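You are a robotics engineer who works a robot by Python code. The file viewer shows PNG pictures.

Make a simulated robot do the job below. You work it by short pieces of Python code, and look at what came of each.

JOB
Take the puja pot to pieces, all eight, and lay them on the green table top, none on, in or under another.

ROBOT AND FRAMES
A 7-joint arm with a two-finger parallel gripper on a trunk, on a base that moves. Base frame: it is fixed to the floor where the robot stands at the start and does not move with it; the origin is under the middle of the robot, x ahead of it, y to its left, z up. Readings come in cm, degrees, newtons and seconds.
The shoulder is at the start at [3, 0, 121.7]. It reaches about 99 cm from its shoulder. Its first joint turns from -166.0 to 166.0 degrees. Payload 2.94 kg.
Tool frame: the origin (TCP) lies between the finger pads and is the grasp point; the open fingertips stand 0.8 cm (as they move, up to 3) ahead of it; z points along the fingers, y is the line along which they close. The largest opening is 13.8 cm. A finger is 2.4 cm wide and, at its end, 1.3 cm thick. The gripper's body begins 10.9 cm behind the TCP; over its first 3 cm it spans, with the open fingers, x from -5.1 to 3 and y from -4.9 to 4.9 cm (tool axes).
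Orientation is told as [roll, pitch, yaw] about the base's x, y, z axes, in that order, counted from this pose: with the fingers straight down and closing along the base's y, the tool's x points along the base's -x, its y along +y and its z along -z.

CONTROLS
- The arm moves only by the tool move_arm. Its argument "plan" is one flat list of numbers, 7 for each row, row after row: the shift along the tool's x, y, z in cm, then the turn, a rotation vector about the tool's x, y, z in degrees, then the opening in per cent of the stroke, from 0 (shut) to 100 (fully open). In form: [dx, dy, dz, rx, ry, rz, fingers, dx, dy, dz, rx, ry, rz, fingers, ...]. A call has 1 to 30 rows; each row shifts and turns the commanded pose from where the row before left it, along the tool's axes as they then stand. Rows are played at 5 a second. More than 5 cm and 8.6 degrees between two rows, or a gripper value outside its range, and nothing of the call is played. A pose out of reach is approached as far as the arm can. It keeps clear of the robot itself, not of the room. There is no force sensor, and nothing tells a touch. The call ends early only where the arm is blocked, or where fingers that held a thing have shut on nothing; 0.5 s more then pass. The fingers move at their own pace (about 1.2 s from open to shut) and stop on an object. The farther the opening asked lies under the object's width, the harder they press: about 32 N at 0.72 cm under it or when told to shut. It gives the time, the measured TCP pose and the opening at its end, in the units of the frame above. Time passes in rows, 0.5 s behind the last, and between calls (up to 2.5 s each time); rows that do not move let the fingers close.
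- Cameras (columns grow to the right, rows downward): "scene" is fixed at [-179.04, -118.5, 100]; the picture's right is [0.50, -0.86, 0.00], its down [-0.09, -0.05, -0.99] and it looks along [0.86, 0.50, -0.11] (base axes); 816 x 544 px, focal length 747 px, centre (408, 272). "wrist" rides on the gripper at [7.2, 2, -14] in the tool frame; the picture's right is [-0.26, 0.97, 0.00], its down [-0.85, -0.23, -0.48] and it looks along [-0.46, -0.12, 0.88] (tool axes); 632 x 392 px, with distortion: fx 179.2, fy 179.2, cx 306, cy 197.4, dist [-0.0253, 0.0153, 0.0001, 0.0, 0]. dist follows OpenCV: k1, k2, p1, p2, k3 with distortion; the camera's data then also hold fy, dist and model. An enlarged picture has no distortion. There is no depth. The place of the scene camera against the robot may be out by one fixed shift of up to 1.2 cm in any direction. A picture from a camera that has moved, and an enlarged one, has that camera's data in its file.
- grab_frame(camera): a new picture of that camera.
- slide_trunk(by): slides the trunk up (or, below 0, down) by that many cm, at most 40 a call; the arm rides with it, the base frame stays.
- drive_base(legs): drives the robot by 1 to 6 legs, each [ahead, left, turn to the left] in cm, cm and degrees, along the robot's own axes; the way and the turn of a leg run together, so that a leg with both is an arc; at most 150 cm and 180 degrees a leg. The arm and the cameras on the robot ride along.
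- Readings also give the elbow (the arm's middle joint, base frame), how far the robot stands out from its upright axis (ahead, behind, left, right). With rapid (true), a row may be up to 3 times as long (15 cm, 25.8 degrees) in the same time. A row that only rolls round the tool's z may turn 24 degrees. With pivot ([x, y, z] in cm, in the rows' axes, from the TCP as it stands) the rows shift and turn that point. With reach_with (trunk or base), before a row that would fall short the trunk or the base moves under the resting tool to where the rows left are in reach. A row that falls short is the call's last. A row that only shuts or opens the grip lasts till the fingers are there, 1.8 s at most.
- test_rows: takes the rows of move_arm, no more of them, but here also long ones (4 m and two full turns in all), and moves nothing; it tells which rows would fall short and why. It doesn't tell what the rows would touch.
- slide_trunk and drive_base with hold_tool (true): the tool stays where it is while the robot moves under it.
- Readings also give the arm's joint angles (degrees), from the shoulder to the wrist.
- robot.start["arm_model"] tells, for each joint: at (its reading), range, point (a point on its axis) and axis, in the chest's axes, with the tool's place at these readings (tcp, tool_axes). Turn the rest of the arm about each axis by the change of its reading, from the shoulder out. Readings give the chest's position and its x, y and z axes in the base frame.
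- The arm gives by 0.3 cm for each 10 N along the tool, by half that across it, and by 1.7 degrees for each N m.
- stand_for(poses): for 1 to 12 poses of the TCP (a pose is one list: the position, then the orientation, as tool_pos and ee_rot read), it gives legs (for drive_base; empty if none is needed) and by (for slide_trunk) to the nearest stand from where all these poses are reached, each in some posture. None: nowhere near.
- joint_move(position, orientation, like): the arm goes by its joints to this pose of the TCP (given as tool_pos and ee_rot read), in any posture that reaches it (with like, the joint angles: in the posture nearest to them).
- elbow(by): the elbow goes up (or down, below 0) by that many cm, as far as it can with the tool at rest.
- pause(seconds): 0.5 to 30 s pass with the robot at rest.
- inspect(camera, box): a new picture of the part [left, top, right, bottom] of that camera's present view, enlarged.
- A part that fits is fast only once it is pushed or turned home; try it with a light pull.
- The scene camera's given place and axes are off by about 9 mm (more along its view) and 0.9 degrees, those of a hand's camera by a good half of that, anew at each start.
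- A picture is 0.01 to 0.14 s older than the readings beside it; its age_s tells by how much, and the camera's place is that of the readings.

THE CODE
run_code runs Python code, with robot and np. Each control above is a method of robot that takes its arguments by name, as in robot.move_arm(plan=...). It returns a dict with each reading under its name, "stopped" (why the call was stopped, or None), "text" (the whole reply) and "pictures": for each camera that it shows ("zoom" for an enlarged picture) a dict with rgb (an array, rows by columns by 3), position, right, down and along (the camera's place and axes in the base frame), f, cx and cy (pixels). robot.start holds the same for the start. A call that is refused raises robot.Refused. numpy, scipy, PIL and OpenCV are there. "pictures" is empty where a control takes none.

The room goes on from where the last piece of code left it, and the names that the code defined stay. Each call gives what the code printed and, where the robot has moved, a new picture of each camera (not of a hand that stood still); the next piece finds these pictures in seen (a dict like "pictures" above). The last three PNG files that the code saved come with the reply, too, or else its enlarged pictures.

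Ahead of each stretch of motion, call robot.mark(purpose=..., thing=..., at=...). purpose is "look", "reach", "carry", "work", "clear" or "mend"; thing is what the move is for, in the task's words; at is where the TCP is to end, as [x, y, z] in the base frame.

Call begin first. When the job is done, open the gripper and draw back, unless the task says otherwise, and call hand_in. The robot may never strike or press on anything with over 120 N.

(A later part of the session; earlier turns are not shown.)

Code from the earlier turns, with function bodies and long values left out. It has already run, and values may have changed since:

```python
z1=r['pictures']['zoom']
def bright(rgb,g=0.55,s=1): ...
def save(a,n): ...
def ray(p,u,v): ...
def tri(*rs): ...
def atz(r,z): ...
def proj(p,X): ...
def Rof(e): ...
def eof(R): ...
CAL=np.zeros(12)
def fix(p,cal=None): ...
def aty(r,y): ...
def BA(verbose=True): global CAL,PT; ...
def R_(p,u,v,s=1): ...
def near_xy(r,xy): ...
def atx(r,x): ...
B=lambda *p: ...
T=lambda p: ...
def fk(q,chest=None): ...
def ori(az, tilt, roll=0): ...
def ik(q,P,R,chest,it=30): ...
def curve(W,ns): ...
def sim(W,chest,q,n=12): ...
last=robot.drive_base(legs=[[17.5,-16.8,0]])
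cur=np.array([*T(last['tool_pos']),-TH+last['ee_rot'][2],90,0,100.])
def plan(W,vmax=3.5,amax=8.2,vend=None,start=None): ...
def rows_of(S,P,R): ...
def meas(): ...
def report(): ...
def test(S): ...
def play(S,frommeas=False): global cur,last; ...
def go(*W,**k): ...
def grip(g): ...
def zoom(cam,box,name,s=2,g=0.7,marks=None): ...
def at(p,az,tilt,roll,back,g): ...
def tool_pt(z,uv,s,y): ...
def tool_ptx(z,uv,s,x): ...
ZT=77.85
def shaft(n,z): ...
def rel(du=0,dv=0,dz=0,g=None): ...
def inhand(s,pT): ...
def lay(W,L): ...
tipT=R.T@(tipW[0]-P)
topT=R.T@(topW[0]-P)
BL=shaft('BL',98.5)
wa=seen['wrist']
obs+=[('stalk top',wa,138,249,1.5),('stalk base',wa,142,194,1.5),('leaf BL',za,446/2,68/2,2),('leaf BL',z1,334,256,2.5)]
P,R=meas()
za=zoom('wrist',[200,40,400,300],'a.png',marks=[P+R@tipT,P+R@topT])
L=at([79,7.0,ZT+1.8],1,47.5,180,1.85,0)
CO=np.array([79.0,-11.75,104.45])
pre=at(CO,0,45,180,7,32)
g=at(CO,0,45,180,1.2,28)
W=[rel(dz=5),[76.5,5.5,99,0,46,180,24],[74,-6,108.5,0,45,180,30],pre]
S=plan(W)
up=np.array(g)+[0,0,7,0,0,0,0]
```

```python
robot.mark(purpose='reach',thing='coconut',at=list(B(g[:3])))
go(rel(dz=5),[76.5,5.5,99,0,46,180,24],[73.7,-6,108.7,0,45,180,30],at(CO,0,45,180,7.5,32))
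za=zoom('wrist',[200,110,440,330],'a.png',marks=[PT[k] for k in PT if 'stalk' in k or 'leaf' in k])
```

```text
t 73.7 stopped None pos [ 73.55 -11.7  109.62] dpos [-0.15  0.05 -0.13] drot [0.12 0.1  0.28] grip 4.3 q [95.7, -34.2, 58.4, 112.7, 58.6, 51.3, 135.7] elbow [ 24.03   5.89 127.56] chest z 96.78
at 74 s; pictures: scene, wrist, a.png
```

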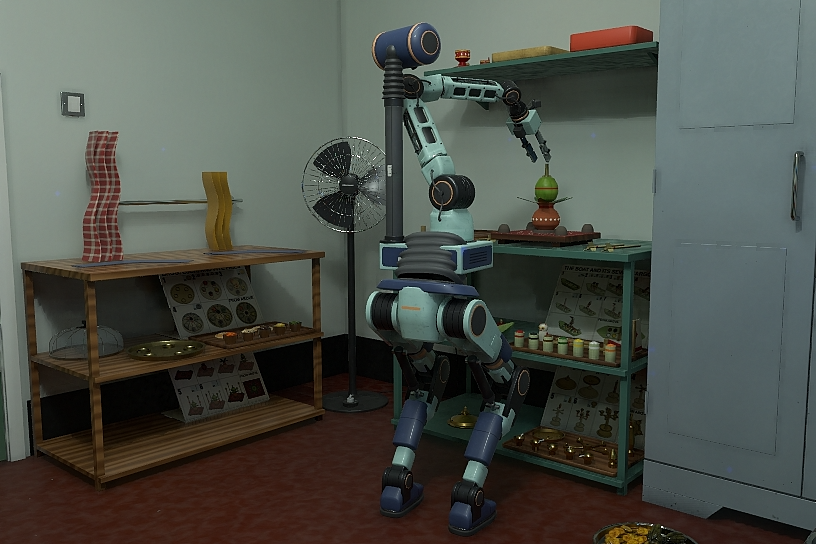

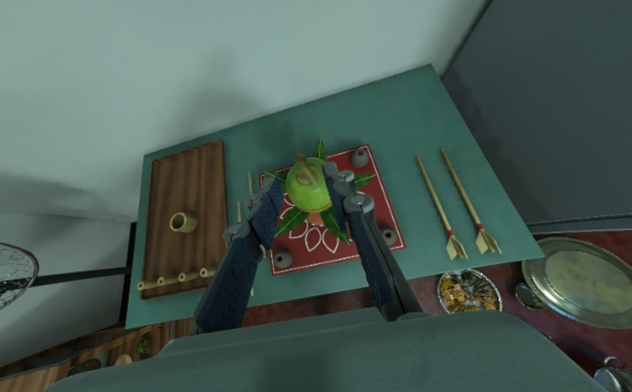

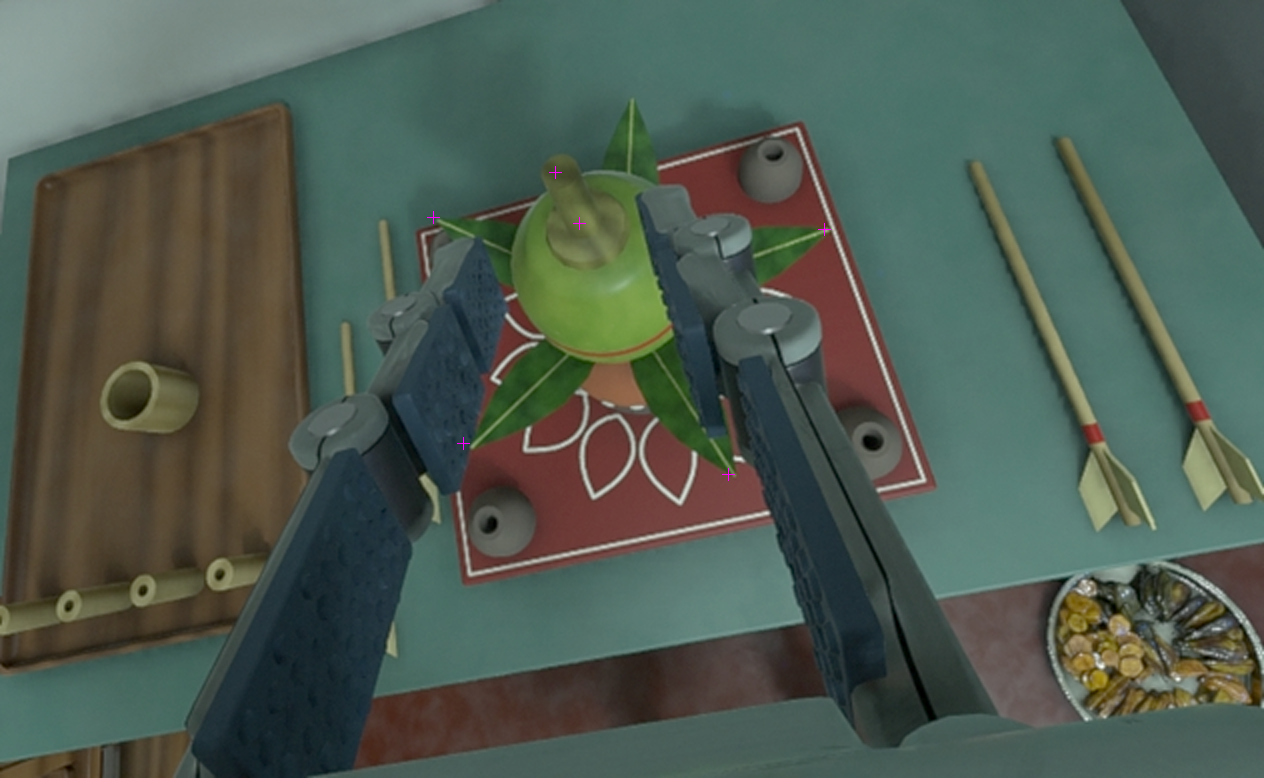

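```python
for n,uv in {'stalk top':(560,171),'leaf BL':(438,219),'leaf R':(830,229),'leaf F':(735,476),'leaf L':(469,448),'leaf B':(632,98),'board BR':(803,123),'board FR':(935,489),'board FL':(464,584),'BR hole':(773,153),'FR hole':(870,441),'FL hole':(489,523)}.items(): obs.append((n,za,uv[0]/2,uv[1]/2,1.5))
obs.append(('leaf B',z1,498,257,2.5))
BA(False);print(CAL)
for k in PT:
    if 'tip' not in k: print(k,T(PT[k]))
CO=np.array([79.05,-11.87,104.55])
go(at(CO,0,45,180,1.2,26),vmax=2)
grip(0)
zz=zoom('scene',[500,130,600,230],'a.png',1.5)
assert 0.9<last['grip_width']<1.6
robot.mark(purpose='work',thing='coconut',at=list(B(rel(dz=4.5)[:3])))
go(rel(dz=4.5),vmax=1.3)
zz=zoom('scene',[500,130,600,230],'b.png',1.5)
```

```text
[-0.69 -0.29  0.38  0.13  0.24 -0.96  0.24  0.1   0.58  0.31  0.11  1.08]
BL band [ 88.23  -0.67 101.47]
BL hole [88.48 -0.16 84.88]
BL top [ 88.01  -0.85 106.83]
BR band [ 88.17 -23.73 101.47]
BR hole [ 88.46 -23.3   84.88]
FL band [ 69.09  -0.87 101.47]
FL hole [69.46 -0.37 84.88]
FL top [ 69.17  -0.94 106.82]
FR band [ 69.05 -23.91 101.47]
FR hole [ 69.57 -23.42  84.88]
FR top [ 69.32 -23.96 106.84]
board BR [ 91.81 -26.74  81.84]
board FL [65.99  2.94 81.84]
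board FR [ 66.21 -26.77  81.84]
leaf B [ 89.03 -14.98  94.42]
leaf BL [85.23 -3.37 94.49]
leaf F [ 69.18 -15.07  94.58]
leaf L [72.98 -3.35 94.55]
leaf R [ 79.11 -22.3   94.47]
stalk base [ 78.96 -11.82 102.32]
stalk top [ 79.03 -11.85 106.28]
table BR [114.24 -52.04  77.78]
table FR [ 59.64 -51.85  77.78]
t 75.3 stopped None pos [ 78.11 -11.81 105.3 ] dpos [-0.1   0.06 -0.1 ] drot [0.06 0.   0.14] grip 3.77 q [106.5, -30.7, 74.2, 111.6, 61.5, 42.9, 133.7] elbow [ 27.81   4.25 127.86] chest z 96.8
t 76.0 stopped None pos [ 78.12 -11.83 105.27] dpos [-0.08  0.04 -0.13] drot [0.03 0.   0.07] grip 1.37 q [106.5, -30.7, 74.3, 111.6, 61.5, 42.8, 133.6] elbow [ 27.81   4.25 127.86] chest z 96.8
t 77.6 stopped None pos [ 78.31 -11.84 109.76] dpos [ 0.11  0.03 -0.14] drot [0.06 0.   0.14] grip 1.37 q [106.8, -31.3, 70.7, 105.2, 57.3, 49.5, 138.7] elbow [ 27.73   4.37 128.13] chest z 96.8
at 78 s; pictures: scene, wrist, a.png, b.png
```

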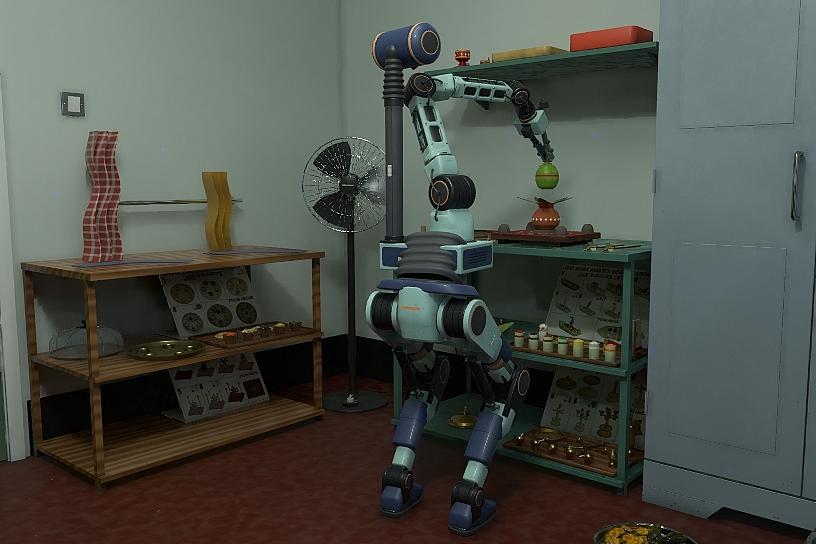

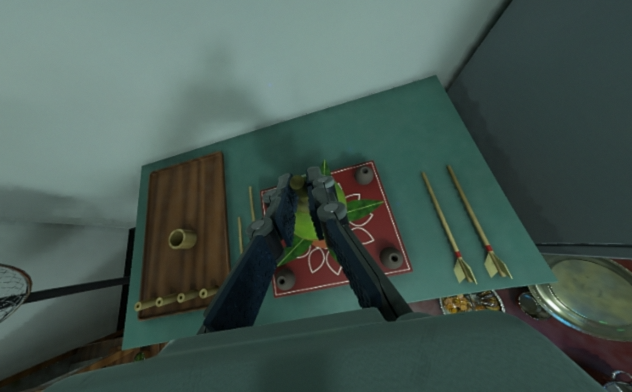

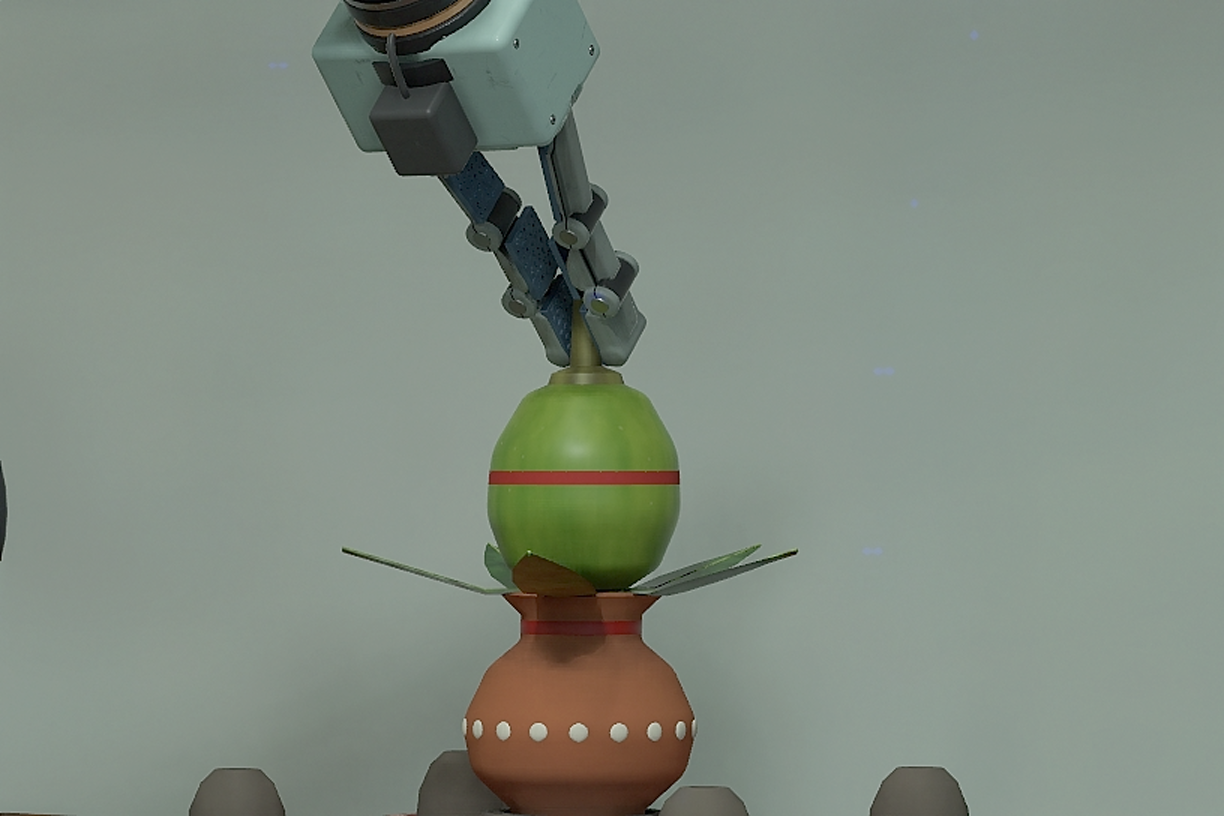

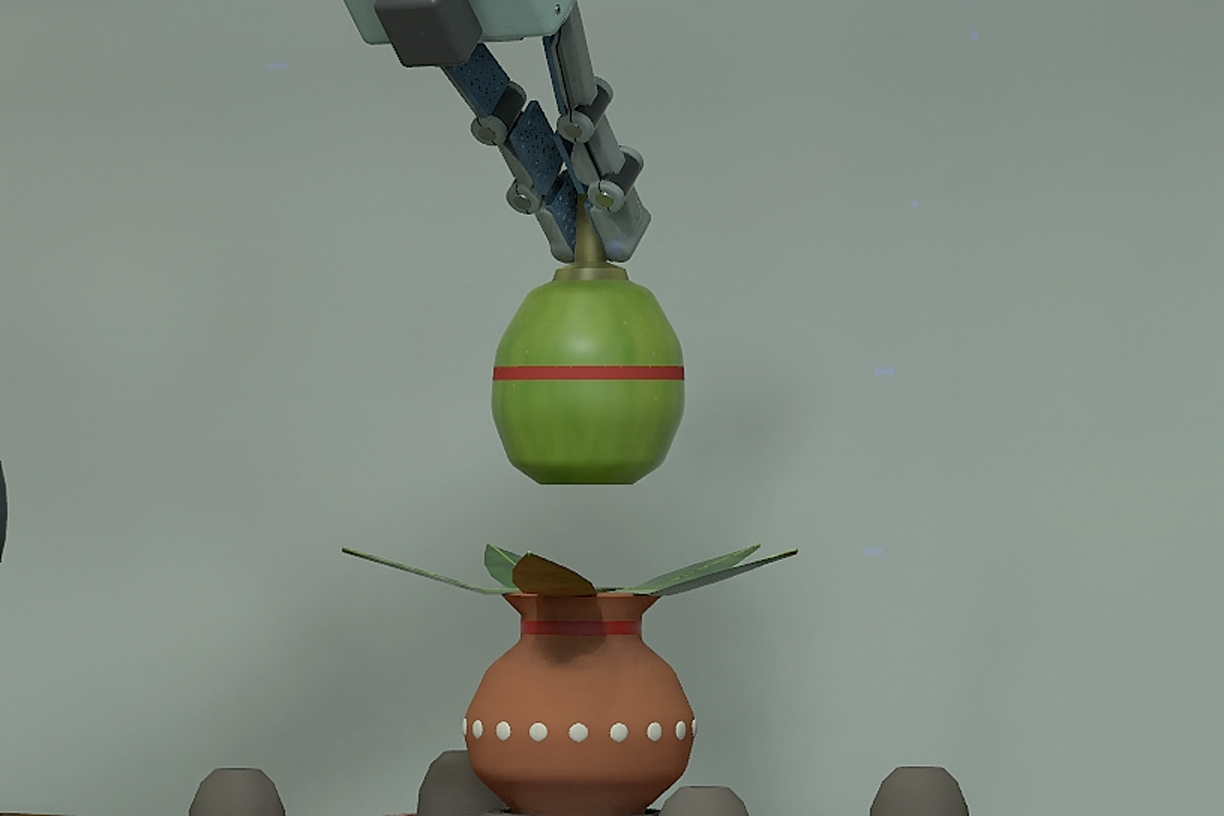

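```python
zb_=near_xy(R_(zz,586,484.5,1.5),B(79.1,-11.85,0))[2];print('coconut bottom',zb_)
print('rim',near_xy(R_(zz,502,594,1.5),B(79,-11.85,0)),'hub top',near_xy(R_(zz,605,589,1.5),B(79,-11.85,0)))
L=cur.copy();L[:3]=[102,1.5,cur[2]-(zb_-77.8)];print(L)
robot.mark(purpose='carry',thing='coconut',at=list(B(L[:3])))
S=plan([[90,-5.5,110.3,0,45,180,0],[99.5,0.3,104,0,45,180,0],L+[0,0,4,0,0,0,0],L+[0,0,.1,0,0,0,0]],vmax=2.6);test(S);print(S[:,:3].round(1))
play(S)
zz=zoom('scene',[500,160,600,250],'b.png',1.5,marks=[B(102.85,1.5,77.8),B(102.85,1.5,77.8+4.87),B(102.85,1.5,77.8+8.85)])
```

```text
coconut bottom 97.23545163416738
rim [ 74.25 -22.96  92.5 ] hub top [ 75.8 -27.1  92.7]
[102.     1.5   90.46   0.    45.   180.     0.  ]
19 rows: every row is in reach
[[ 79.  -11.5 110. ]
 [ 80.4 -10.7 110.1]
 [ 82.6  -9.6 110.2]
 [ 84.7  -8.4 110.3]
 [ 86.9  -7.3 110.3]
 [ 89.   -6.1 110.3]
 [ 91.1  -4.8 110.2]
 [ 93.1  -3.6 109.5]
 [ 95.   -2.4 108.5]
 [ 96.8  -1.3 107.2]
 [ 98.3  -0.4 105.6]
 [ 99.7   0.4 103.7]
 [100.6   0.8 101.5]
 [101.3   1.2  99.2]
 [101.8   1.4  96.8]
 [102.    1.5  94.4]
 [102.    1.5  92.4]
 [102.    1.5  91.2]
 [102.    1.5  90.6]]
t 82.1 stopped None pos [102.12   1.59  90.39] dpos [ 0.12  0.09 -0.17] drot [0.06 0.   0.14] grip 1.37 q [145.7, -64.2, 109.1, 66.5, 75.3, 41.8, 156.5] elbow [ 48.23   8.13 111.28] chest z 96.77
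at 82 s; pictures: scene, wrist, b.png
```

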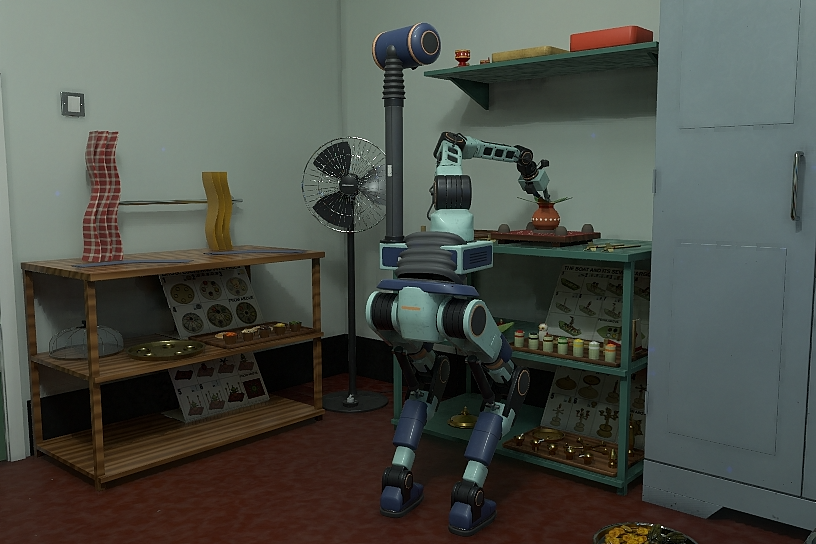

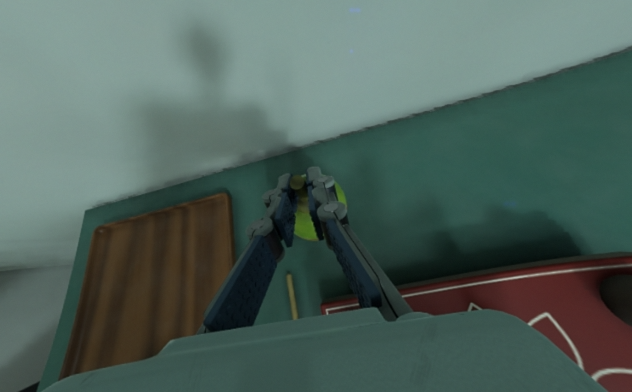

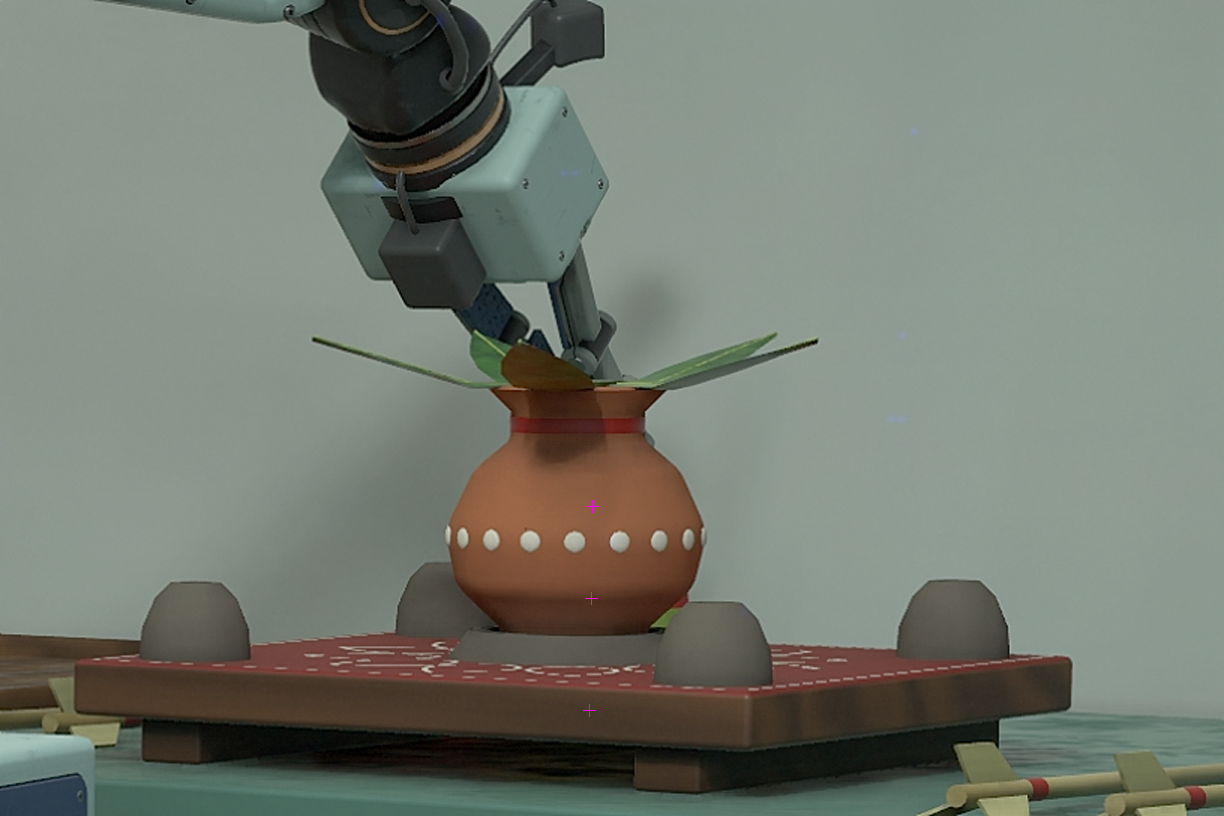

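```python
robot.mark(purpose='clear',thing='coconut',at=list(B(rel(-1,0,6)[:3])))
grip(27)
HC=np.array([79.1,-11.85,92.6])
def leafpt(r,ang=198,lat=0):
    a=np.radians(ang);return HC+[r*np.cos(a)-lat*np.sin(a),r*np.sin(a)+lat*np.cos(a),max(0,r-4)*0.295]
LF=leafpt(5.4)
pre=at(LF,18,50,180,8.5,36);print(pre)
S=plan([rel(-1,0,6),[91,-4.5,102,6,47,180,32],[78,-12,102,15,49,180,36],pre]);test(S);print(S[:,:3].round(1))
robot.mark(purpose='reach',thing='mango leaves',at=list(B(at(LF,18,50,180,1.5,0)[:3])))
play(S)
za=zoom('wrist',[240,110,380,250],'a.png',marks=[B(leafpt(r,198,l)) for r in (0,3,4,5,6,7,8,10.45) for l in (0,)]+[B(leafpt(r,198,l)) for r in (4,5,6) for l in (-1.5,1.5)])
```

```text
t 83.6 stopped None pos [102.12   1.59  90.39] dpos [ 0.12  0.09 -0.17] drot [0.06 0.   0.14] grip 3.66 q [145.8, -64.3, 109.1, 66.4, 75.3, 41.8, 156.6] elbow [ 48.33   8.27 111.49] chest z 96.78
[np.float64(68.76801238132373), np.float64(-15.20706627854244), np.float64(99.52437776651131), 18, 50, 180, 36]
16 rows: every row is in reach
[[102.    1.5  91.7]
 [101.7   1.5  93.9]
 [100.8   1.5  97.1]
 [ 98.6   0.3  99.2]
 [ 96.1  -1.2 100.7]
 [ 93.5  -3.  101.6]
 [ 90.7  -4.7 102. ]
 [ 87.9  -6.4 102. ]
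 [ 85.1  -8.1 102. ]
 [ 82.3  -9.8 102. ]
 [ 79.4 -11.4 102. ]
 [ 76.4 -12.7 101.9]
 [ 73.4 -13.8 101.2]
 [ 71.1 -14.6 100.4]
 [ 69.5 -15.   99.8]
 [ 68.8 -15.2  99.5]]
t 87.3 stopped None pos [ 68.73 -15.09  99.58] dpos [-0.04  0.11  0.06] drot [0.14 0.1  0.08] grip 4.84 q [96.8, -22.3, 58.2, 126.0, 63.6, 51.4, 101.1] elbow [ 24.91  -0.78 130.68] chest z 96.81
at 87 s; pictures: scene, wrist, a.png
```

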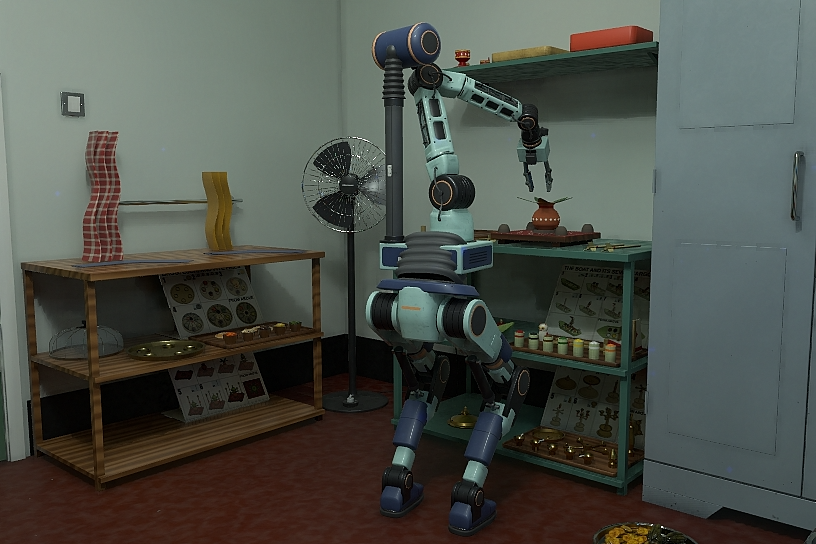

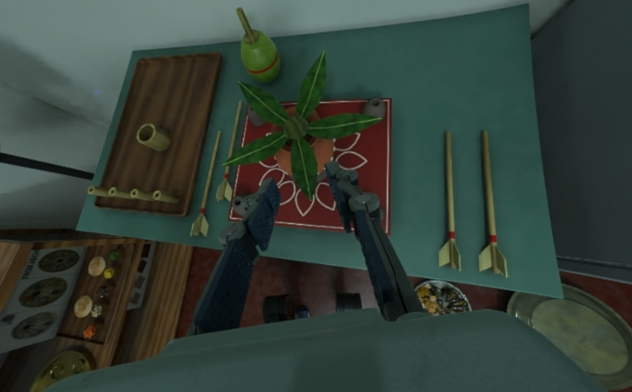

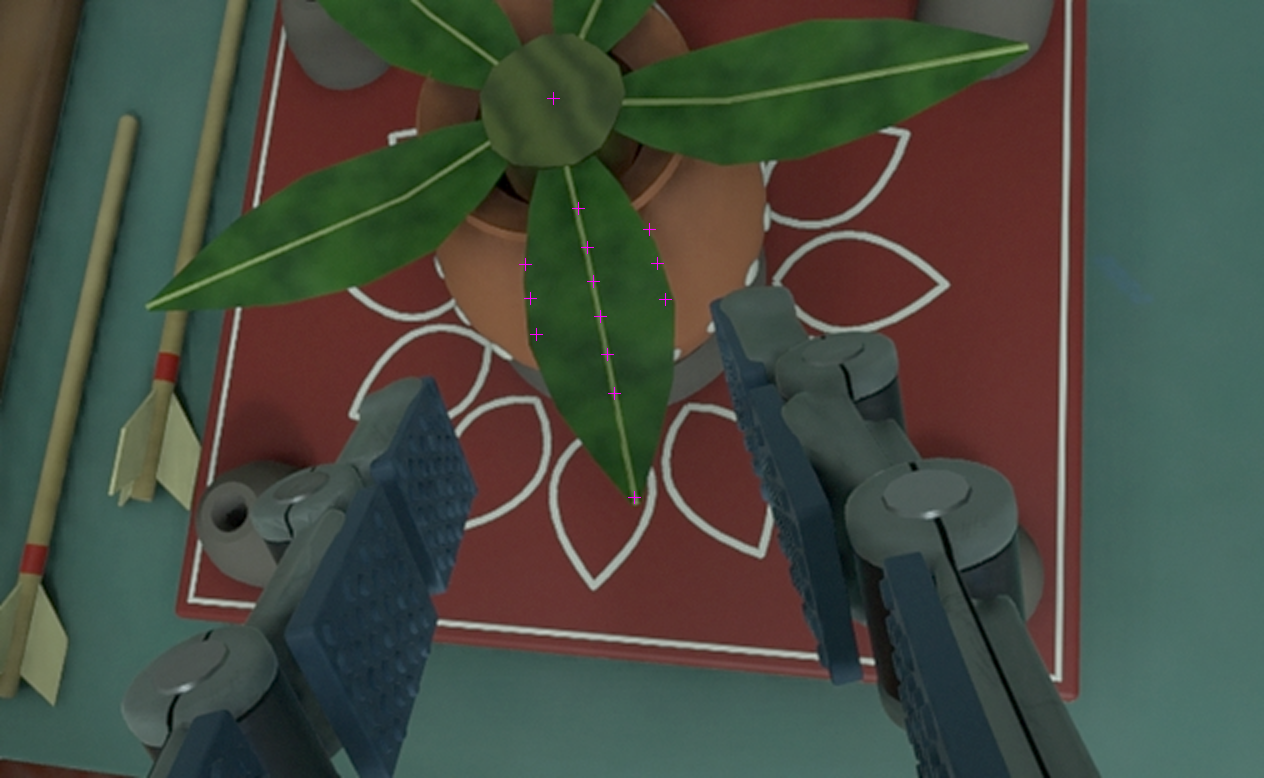

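```python
LF=leafpt(5.6)
go(at(LF,18,50,180,1.3,35),vmax=2)
grip(0)
za=zoom('wrist',[230,110,390,270],'a.png')
zz=zoom('scene',[500,160,600,250],'b.png',1.5)
```

```text
t 88.9 stopped None pos [ 72.93 -13.9   94.06] dpos [-0.05 -0.06 -0.01] drot [ 0.16 -0.   -0.08] grip 4.84 q [117.0, -8.9, 90.9, 125.4, 61.0, 32.4, 102.3] elbow [ 27.69  -8.65 132.04] chest z 96.72
t 89.6 stopped None pos [ 72.93 -13.9   94.05] dpos [-0.05 -0.06 -0.02] drot [ 0.16 -0.   -0.08] grip 3.29 q [117.0, -8.9, 90.8, 125.4, 61.0, 32.5, 102.3] elbow [ 27.69  -8.65 132.04] chest z 96.72
at 90 s; pictures: scene, wrist, a.png, b.png
```

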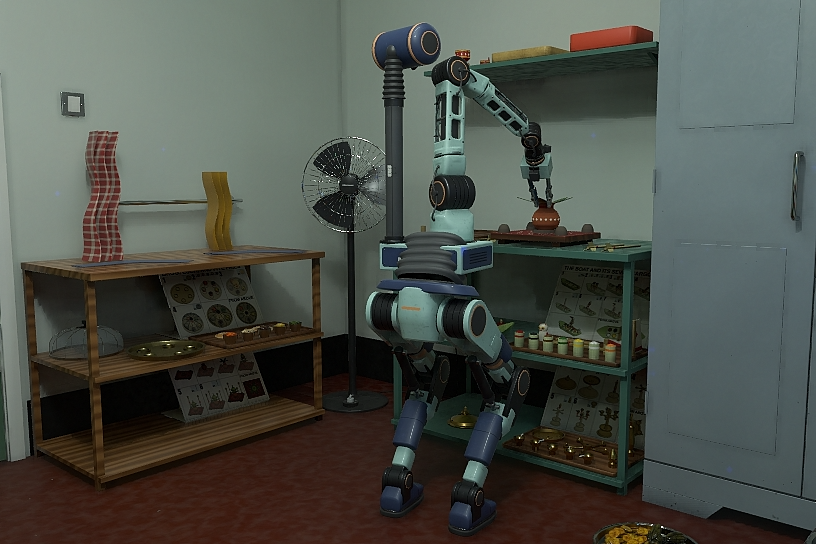

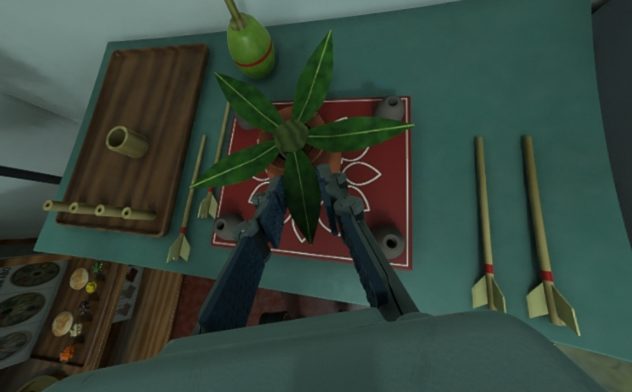

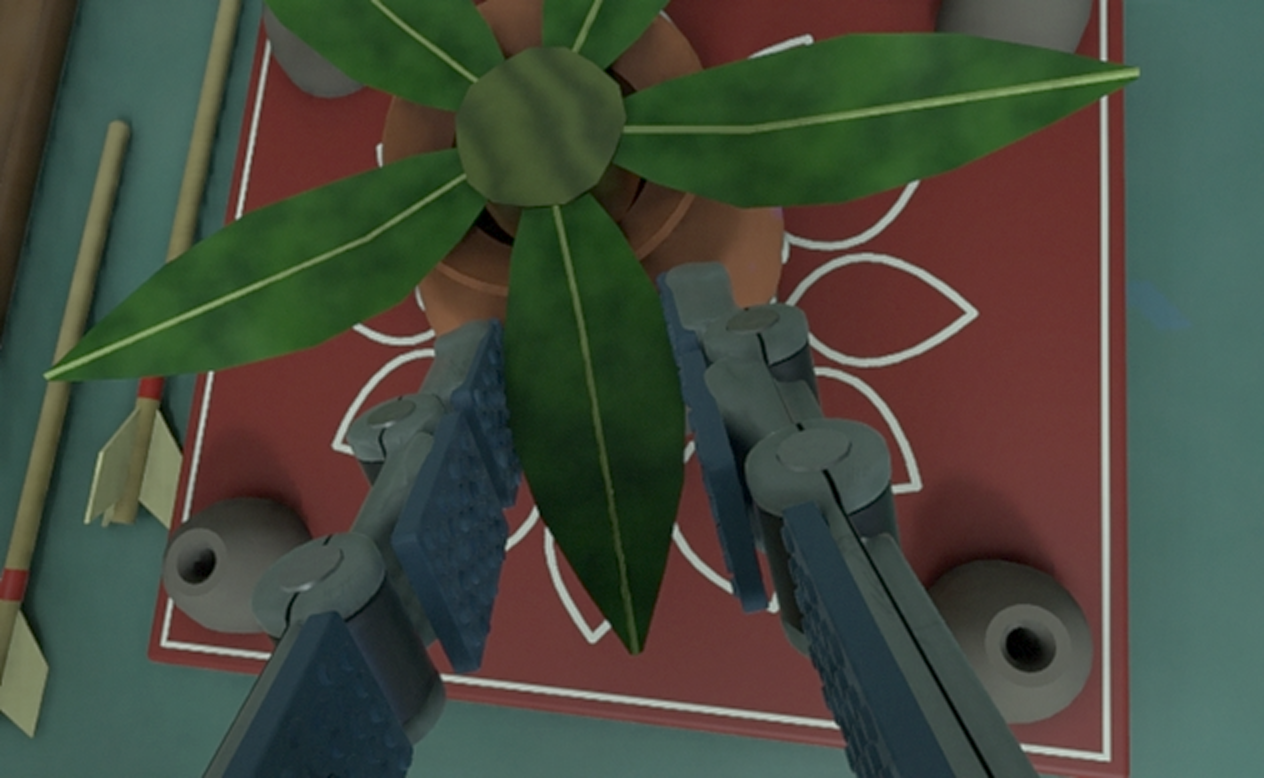

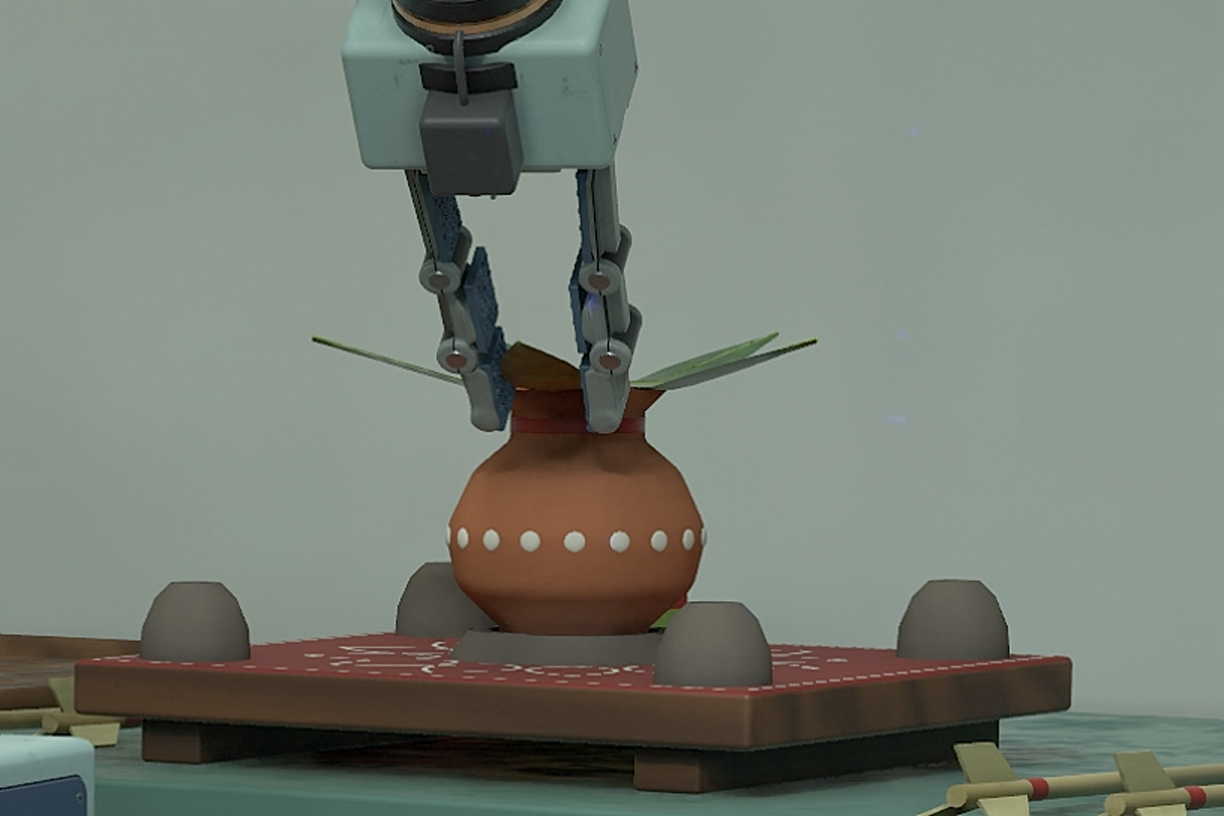

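```python
G_leaf=cur.copy()
robot.mark(purpose='work',thing='mango leaves',at=list(B(rel(dz=6.5)[:3])))
go(rel(dz=6.5),vmax=1.1)
za=zoom('wrist',[180,20,420,260],'a.png')
zz=zoom('scene',[500,160,600,250],'b.png',1.5)
```

```text
t 91.8 stopped None pos [ 73.   -13.9  100.57] dpos [ 0.02 -0.06  0.  ] drot [ 0.07 -0.1   0.15] grip 3.29 q [102.6, -16.4, 70.4, 118.7, 57.4, 45.9, 110.0] elbow [ 26.07  -3.83 131.33] chest z 96.72
at 92 s; pictures: scene, wrist, a.png, b.png
```

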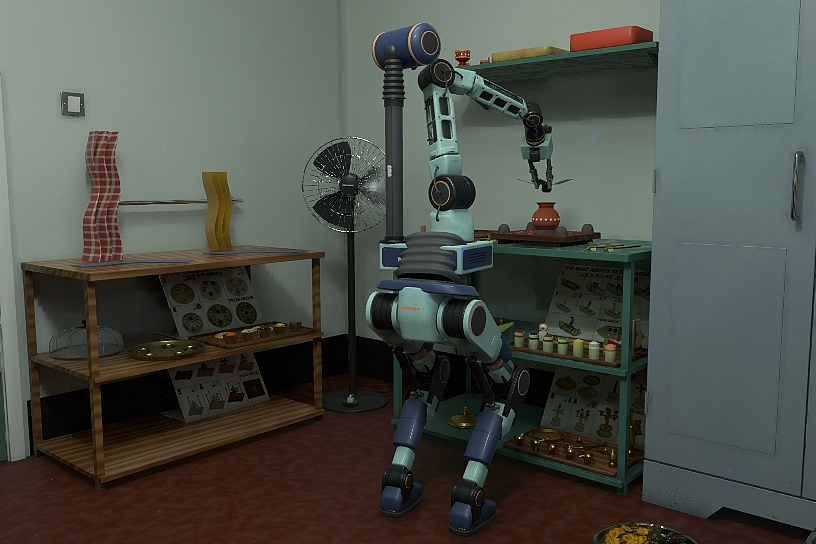

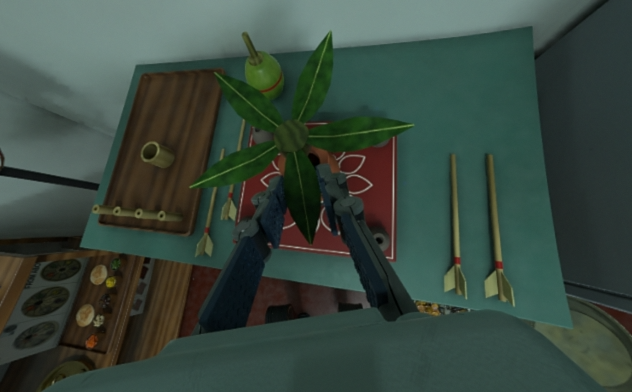

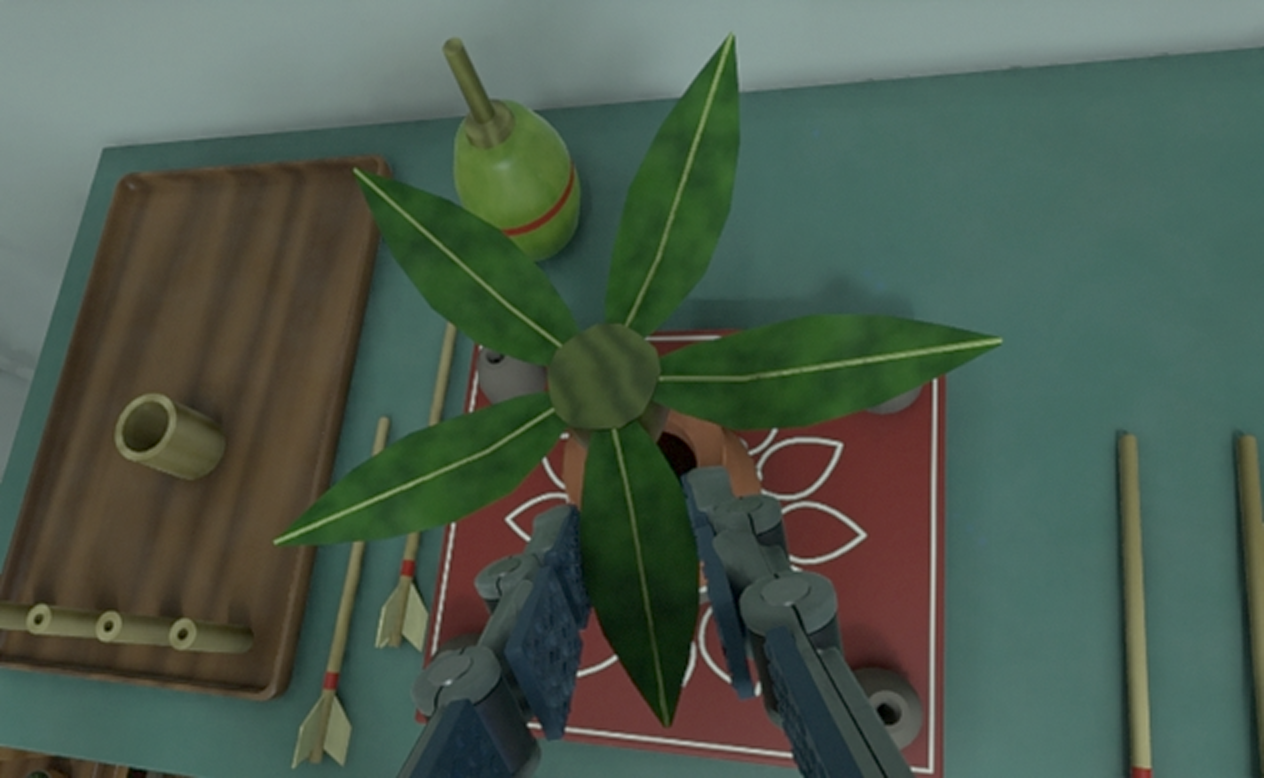

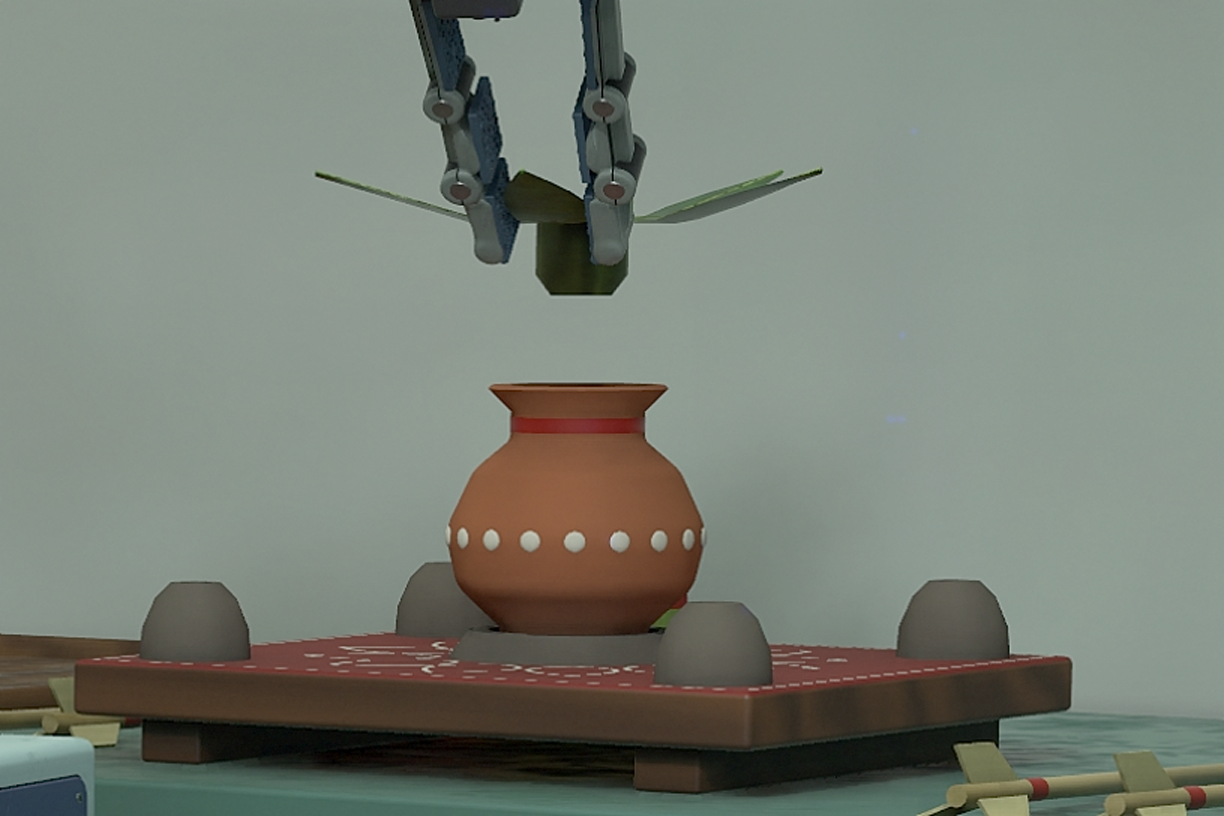

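```python
zb_=near_xy(R_(zz,582,295,1.5),B(79.1,-11.85,0))[2];print('plug bottom',zb_)
hubT=ori(*cur[3:6]).T@(B(79.1,-11.85,zb_)-B(cur[:3]));print(hubT)
def pose_for(p,pT,az,tilt,roll,g): return np.array([*(np.array(p,float)-T(ori(az,tilt,roll)@pT)),az,tilt,roll,g])
L=pose_for([101.5,-39,77.85],hubT,-12,50,180,0);print(L)
robot.mark(purpose='carry',thing='mango leaves',at=list(B(L[:3])))
S=plan([[82,-25,99.5,5,50,180,0],[93,-36,92,-9,50,180,0],L+[0,0,3.5,0,0,0,0],L],vmax=2.6);test(S);print(S[:,:3].round(1))
play(S)
zz=zoom('scene',[570,195,670,265],'b.png',1.5,marks=[B(101.5,-39,77.8)])
```

```text
plug bottom 96.11792831392113
[2.07 0.   7.55]
[ 95.21 -37.66  82.3  -12.    50.   180.     0.  ]
19 rows: every row is in reach
[[ 73.5 -14.6 100.6]
 [ 74.6 -15.9 100.5]
 [ 76.1 -18.  100.4]
 [ 77.7 -20.  100.2]
 [ 79.3 -21.9 100. ]
 [ 81.  -23.8  99.7]
 [ 82.7 -25.7  99.3]
 [ 84.4 -27.6  98.8]
 [ 86.  -29.3  98. ]
 [ 87.7 -31.   97. ]
 [ 89.3 -32.6  95.9]
 [ 90.9 -34.1  94.5]
 [ 92.3 -35.4  92.9]
 [ 93.6 -36.5  91. ]
 [ 94.6 -37.2  88.7]
 [ 95.2 -37.6  86.3]
 [ 95.2 -37.7  84.3]
 [ 95.2 -37.7  82.9]
 [ 95.2 -37.7  82.3]]
t 98.6 stopped None pos [ 95.16 -37.57  82.32] dpos [-0.04  0.1   0.02] drot [ 0.26  0.1  -0.08] grip 3.29 q [22.4, 46.1, -15.0, 78.4, 45.1, 21.5, 136.1] elbow [ 50.59 -19.46 119.37] chest z 96.73
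at 99 s; pictures: scene, wrist, b.png
```

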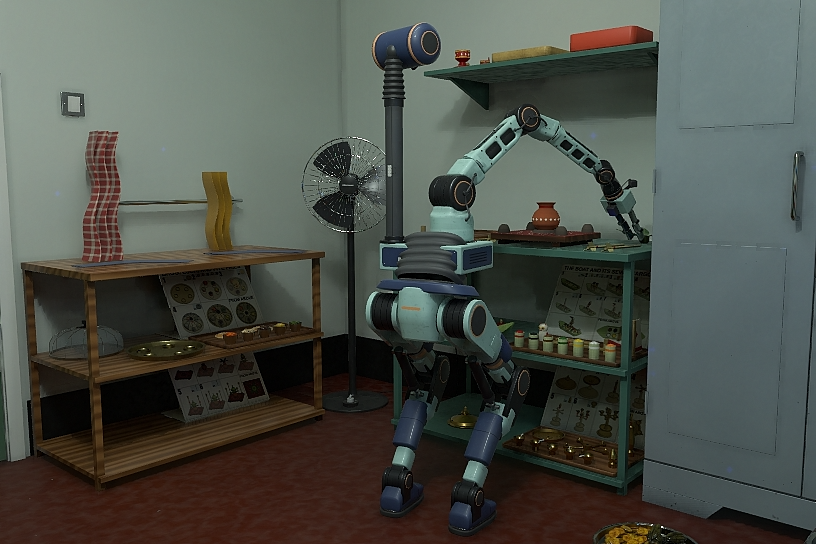

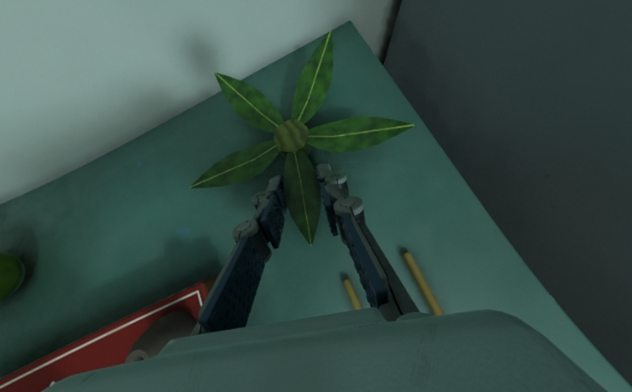

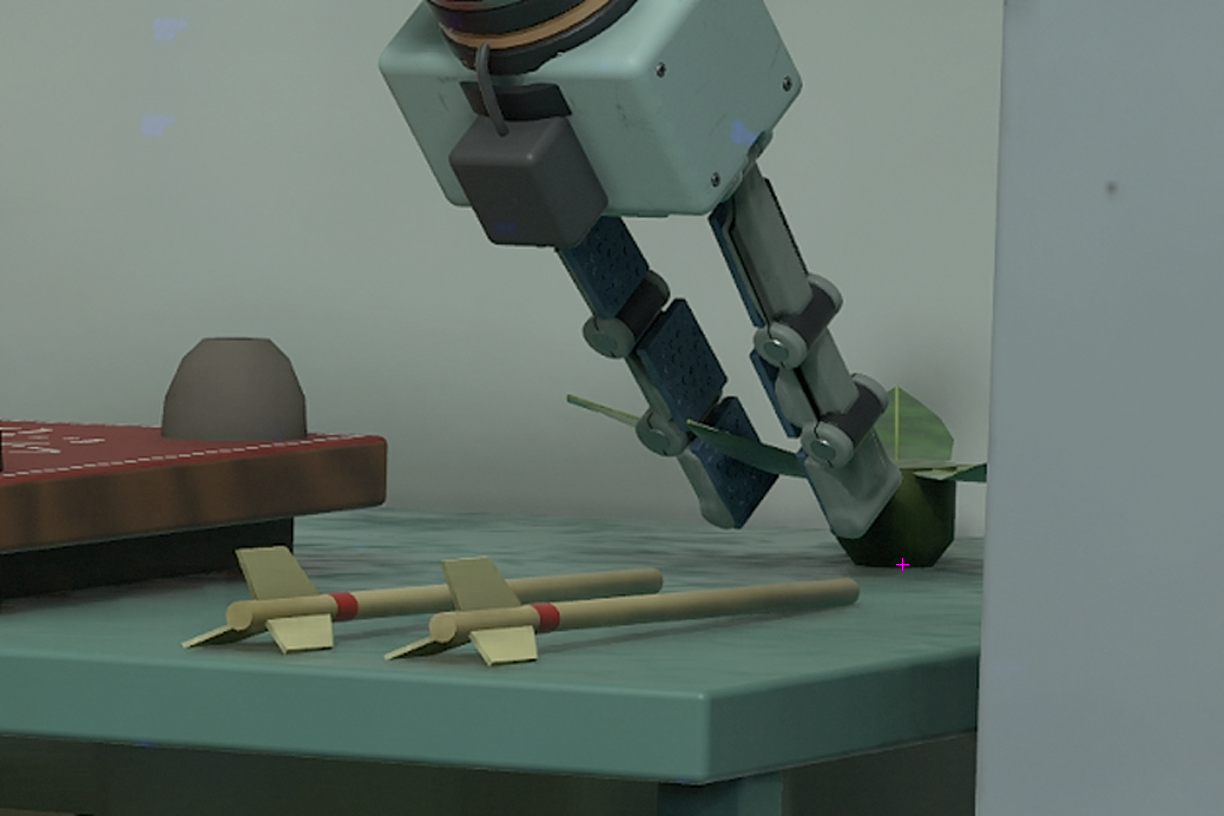

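```python
back=cur.copy();back[:3]-=6*T(ori(*cur[3:6])[:,2]);back[2]+=1;back[6]=36
robot.mark(purpose='clear',thing='mango leaves',at=list(B(back[:3])))
grip(35)
PO=np.array([79.05,-11.85,92.4])
S=plan([back,[83,-28,97,-7,50,180,55],[75,-14.5,100.5,-1,50,180,68],at(PO,0,50,180,8,68)]);test(S);print(S[:,:3].round(1))
robot.mark(purpose='reach',thing='pot',at=list(B(at(PO,0,50,180,1.5,0)[:3])))
play(S)
za=zoom('wrist',[240,110,380,250],'a.png',marks=[B(PO+[3.45*np.cos(a),3.45*np.sin(a),.1]) for a in np.arange(8)*np.pi/4])
zz=zoom('scene',[520,170,670,270],'b.png',1.5)
```

```text
t 99.2 stopped None pos [ 95.2  -37.51  82.37] dpos [-0.    0.15  0.07] drot [ 0.26  0.1  -0.08] grip 4.82 q [22.3, 46.1, -15.2, 78.3, 45.1, 21.6, 136.2] elbow [ 50.15 -19.4  119.38] chest z 96.73
15 rows: every row is in reach
[[ 94.6 -37.6  83.3]
 [ 93.4 -37.4  85.2]
 [ 91.4 -36.9  87.9]
 [ 89.5 -35.7  90.3]
 [ 87.7 -34.   92.6]
 [ 86.  -31.9  94.5]
 [ 84.2 -29.6  96.1]
 [ 82.4 -27.1  97.4]
 [ 80.6 -24.5  98.4]
 [ 78.9 -21.8  99.3]
 [ 77.2 -18.9 100. ]
 [ 75.7 -16.  100.4]
 [ 74.6 -13.7 100.2]
 [ 74.1 -12.4  99.1]
 [ 73.9 -11.8  98.5]]
t 104.7 stopped None pos [ 73.72 -11.86  98.31] dpos [-0.19 -0.01 -0.22] drot [-0.01  0.2  -0.23] grip 9.36 q [-83.8, 22.7, -106.8, 122.4, 52.7, 31.9, 136.2] elbow [ 25.36   0.22 130.11] chest z 96.74
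at 105 s; pictures: scene, wrist, a.png, b.png
```

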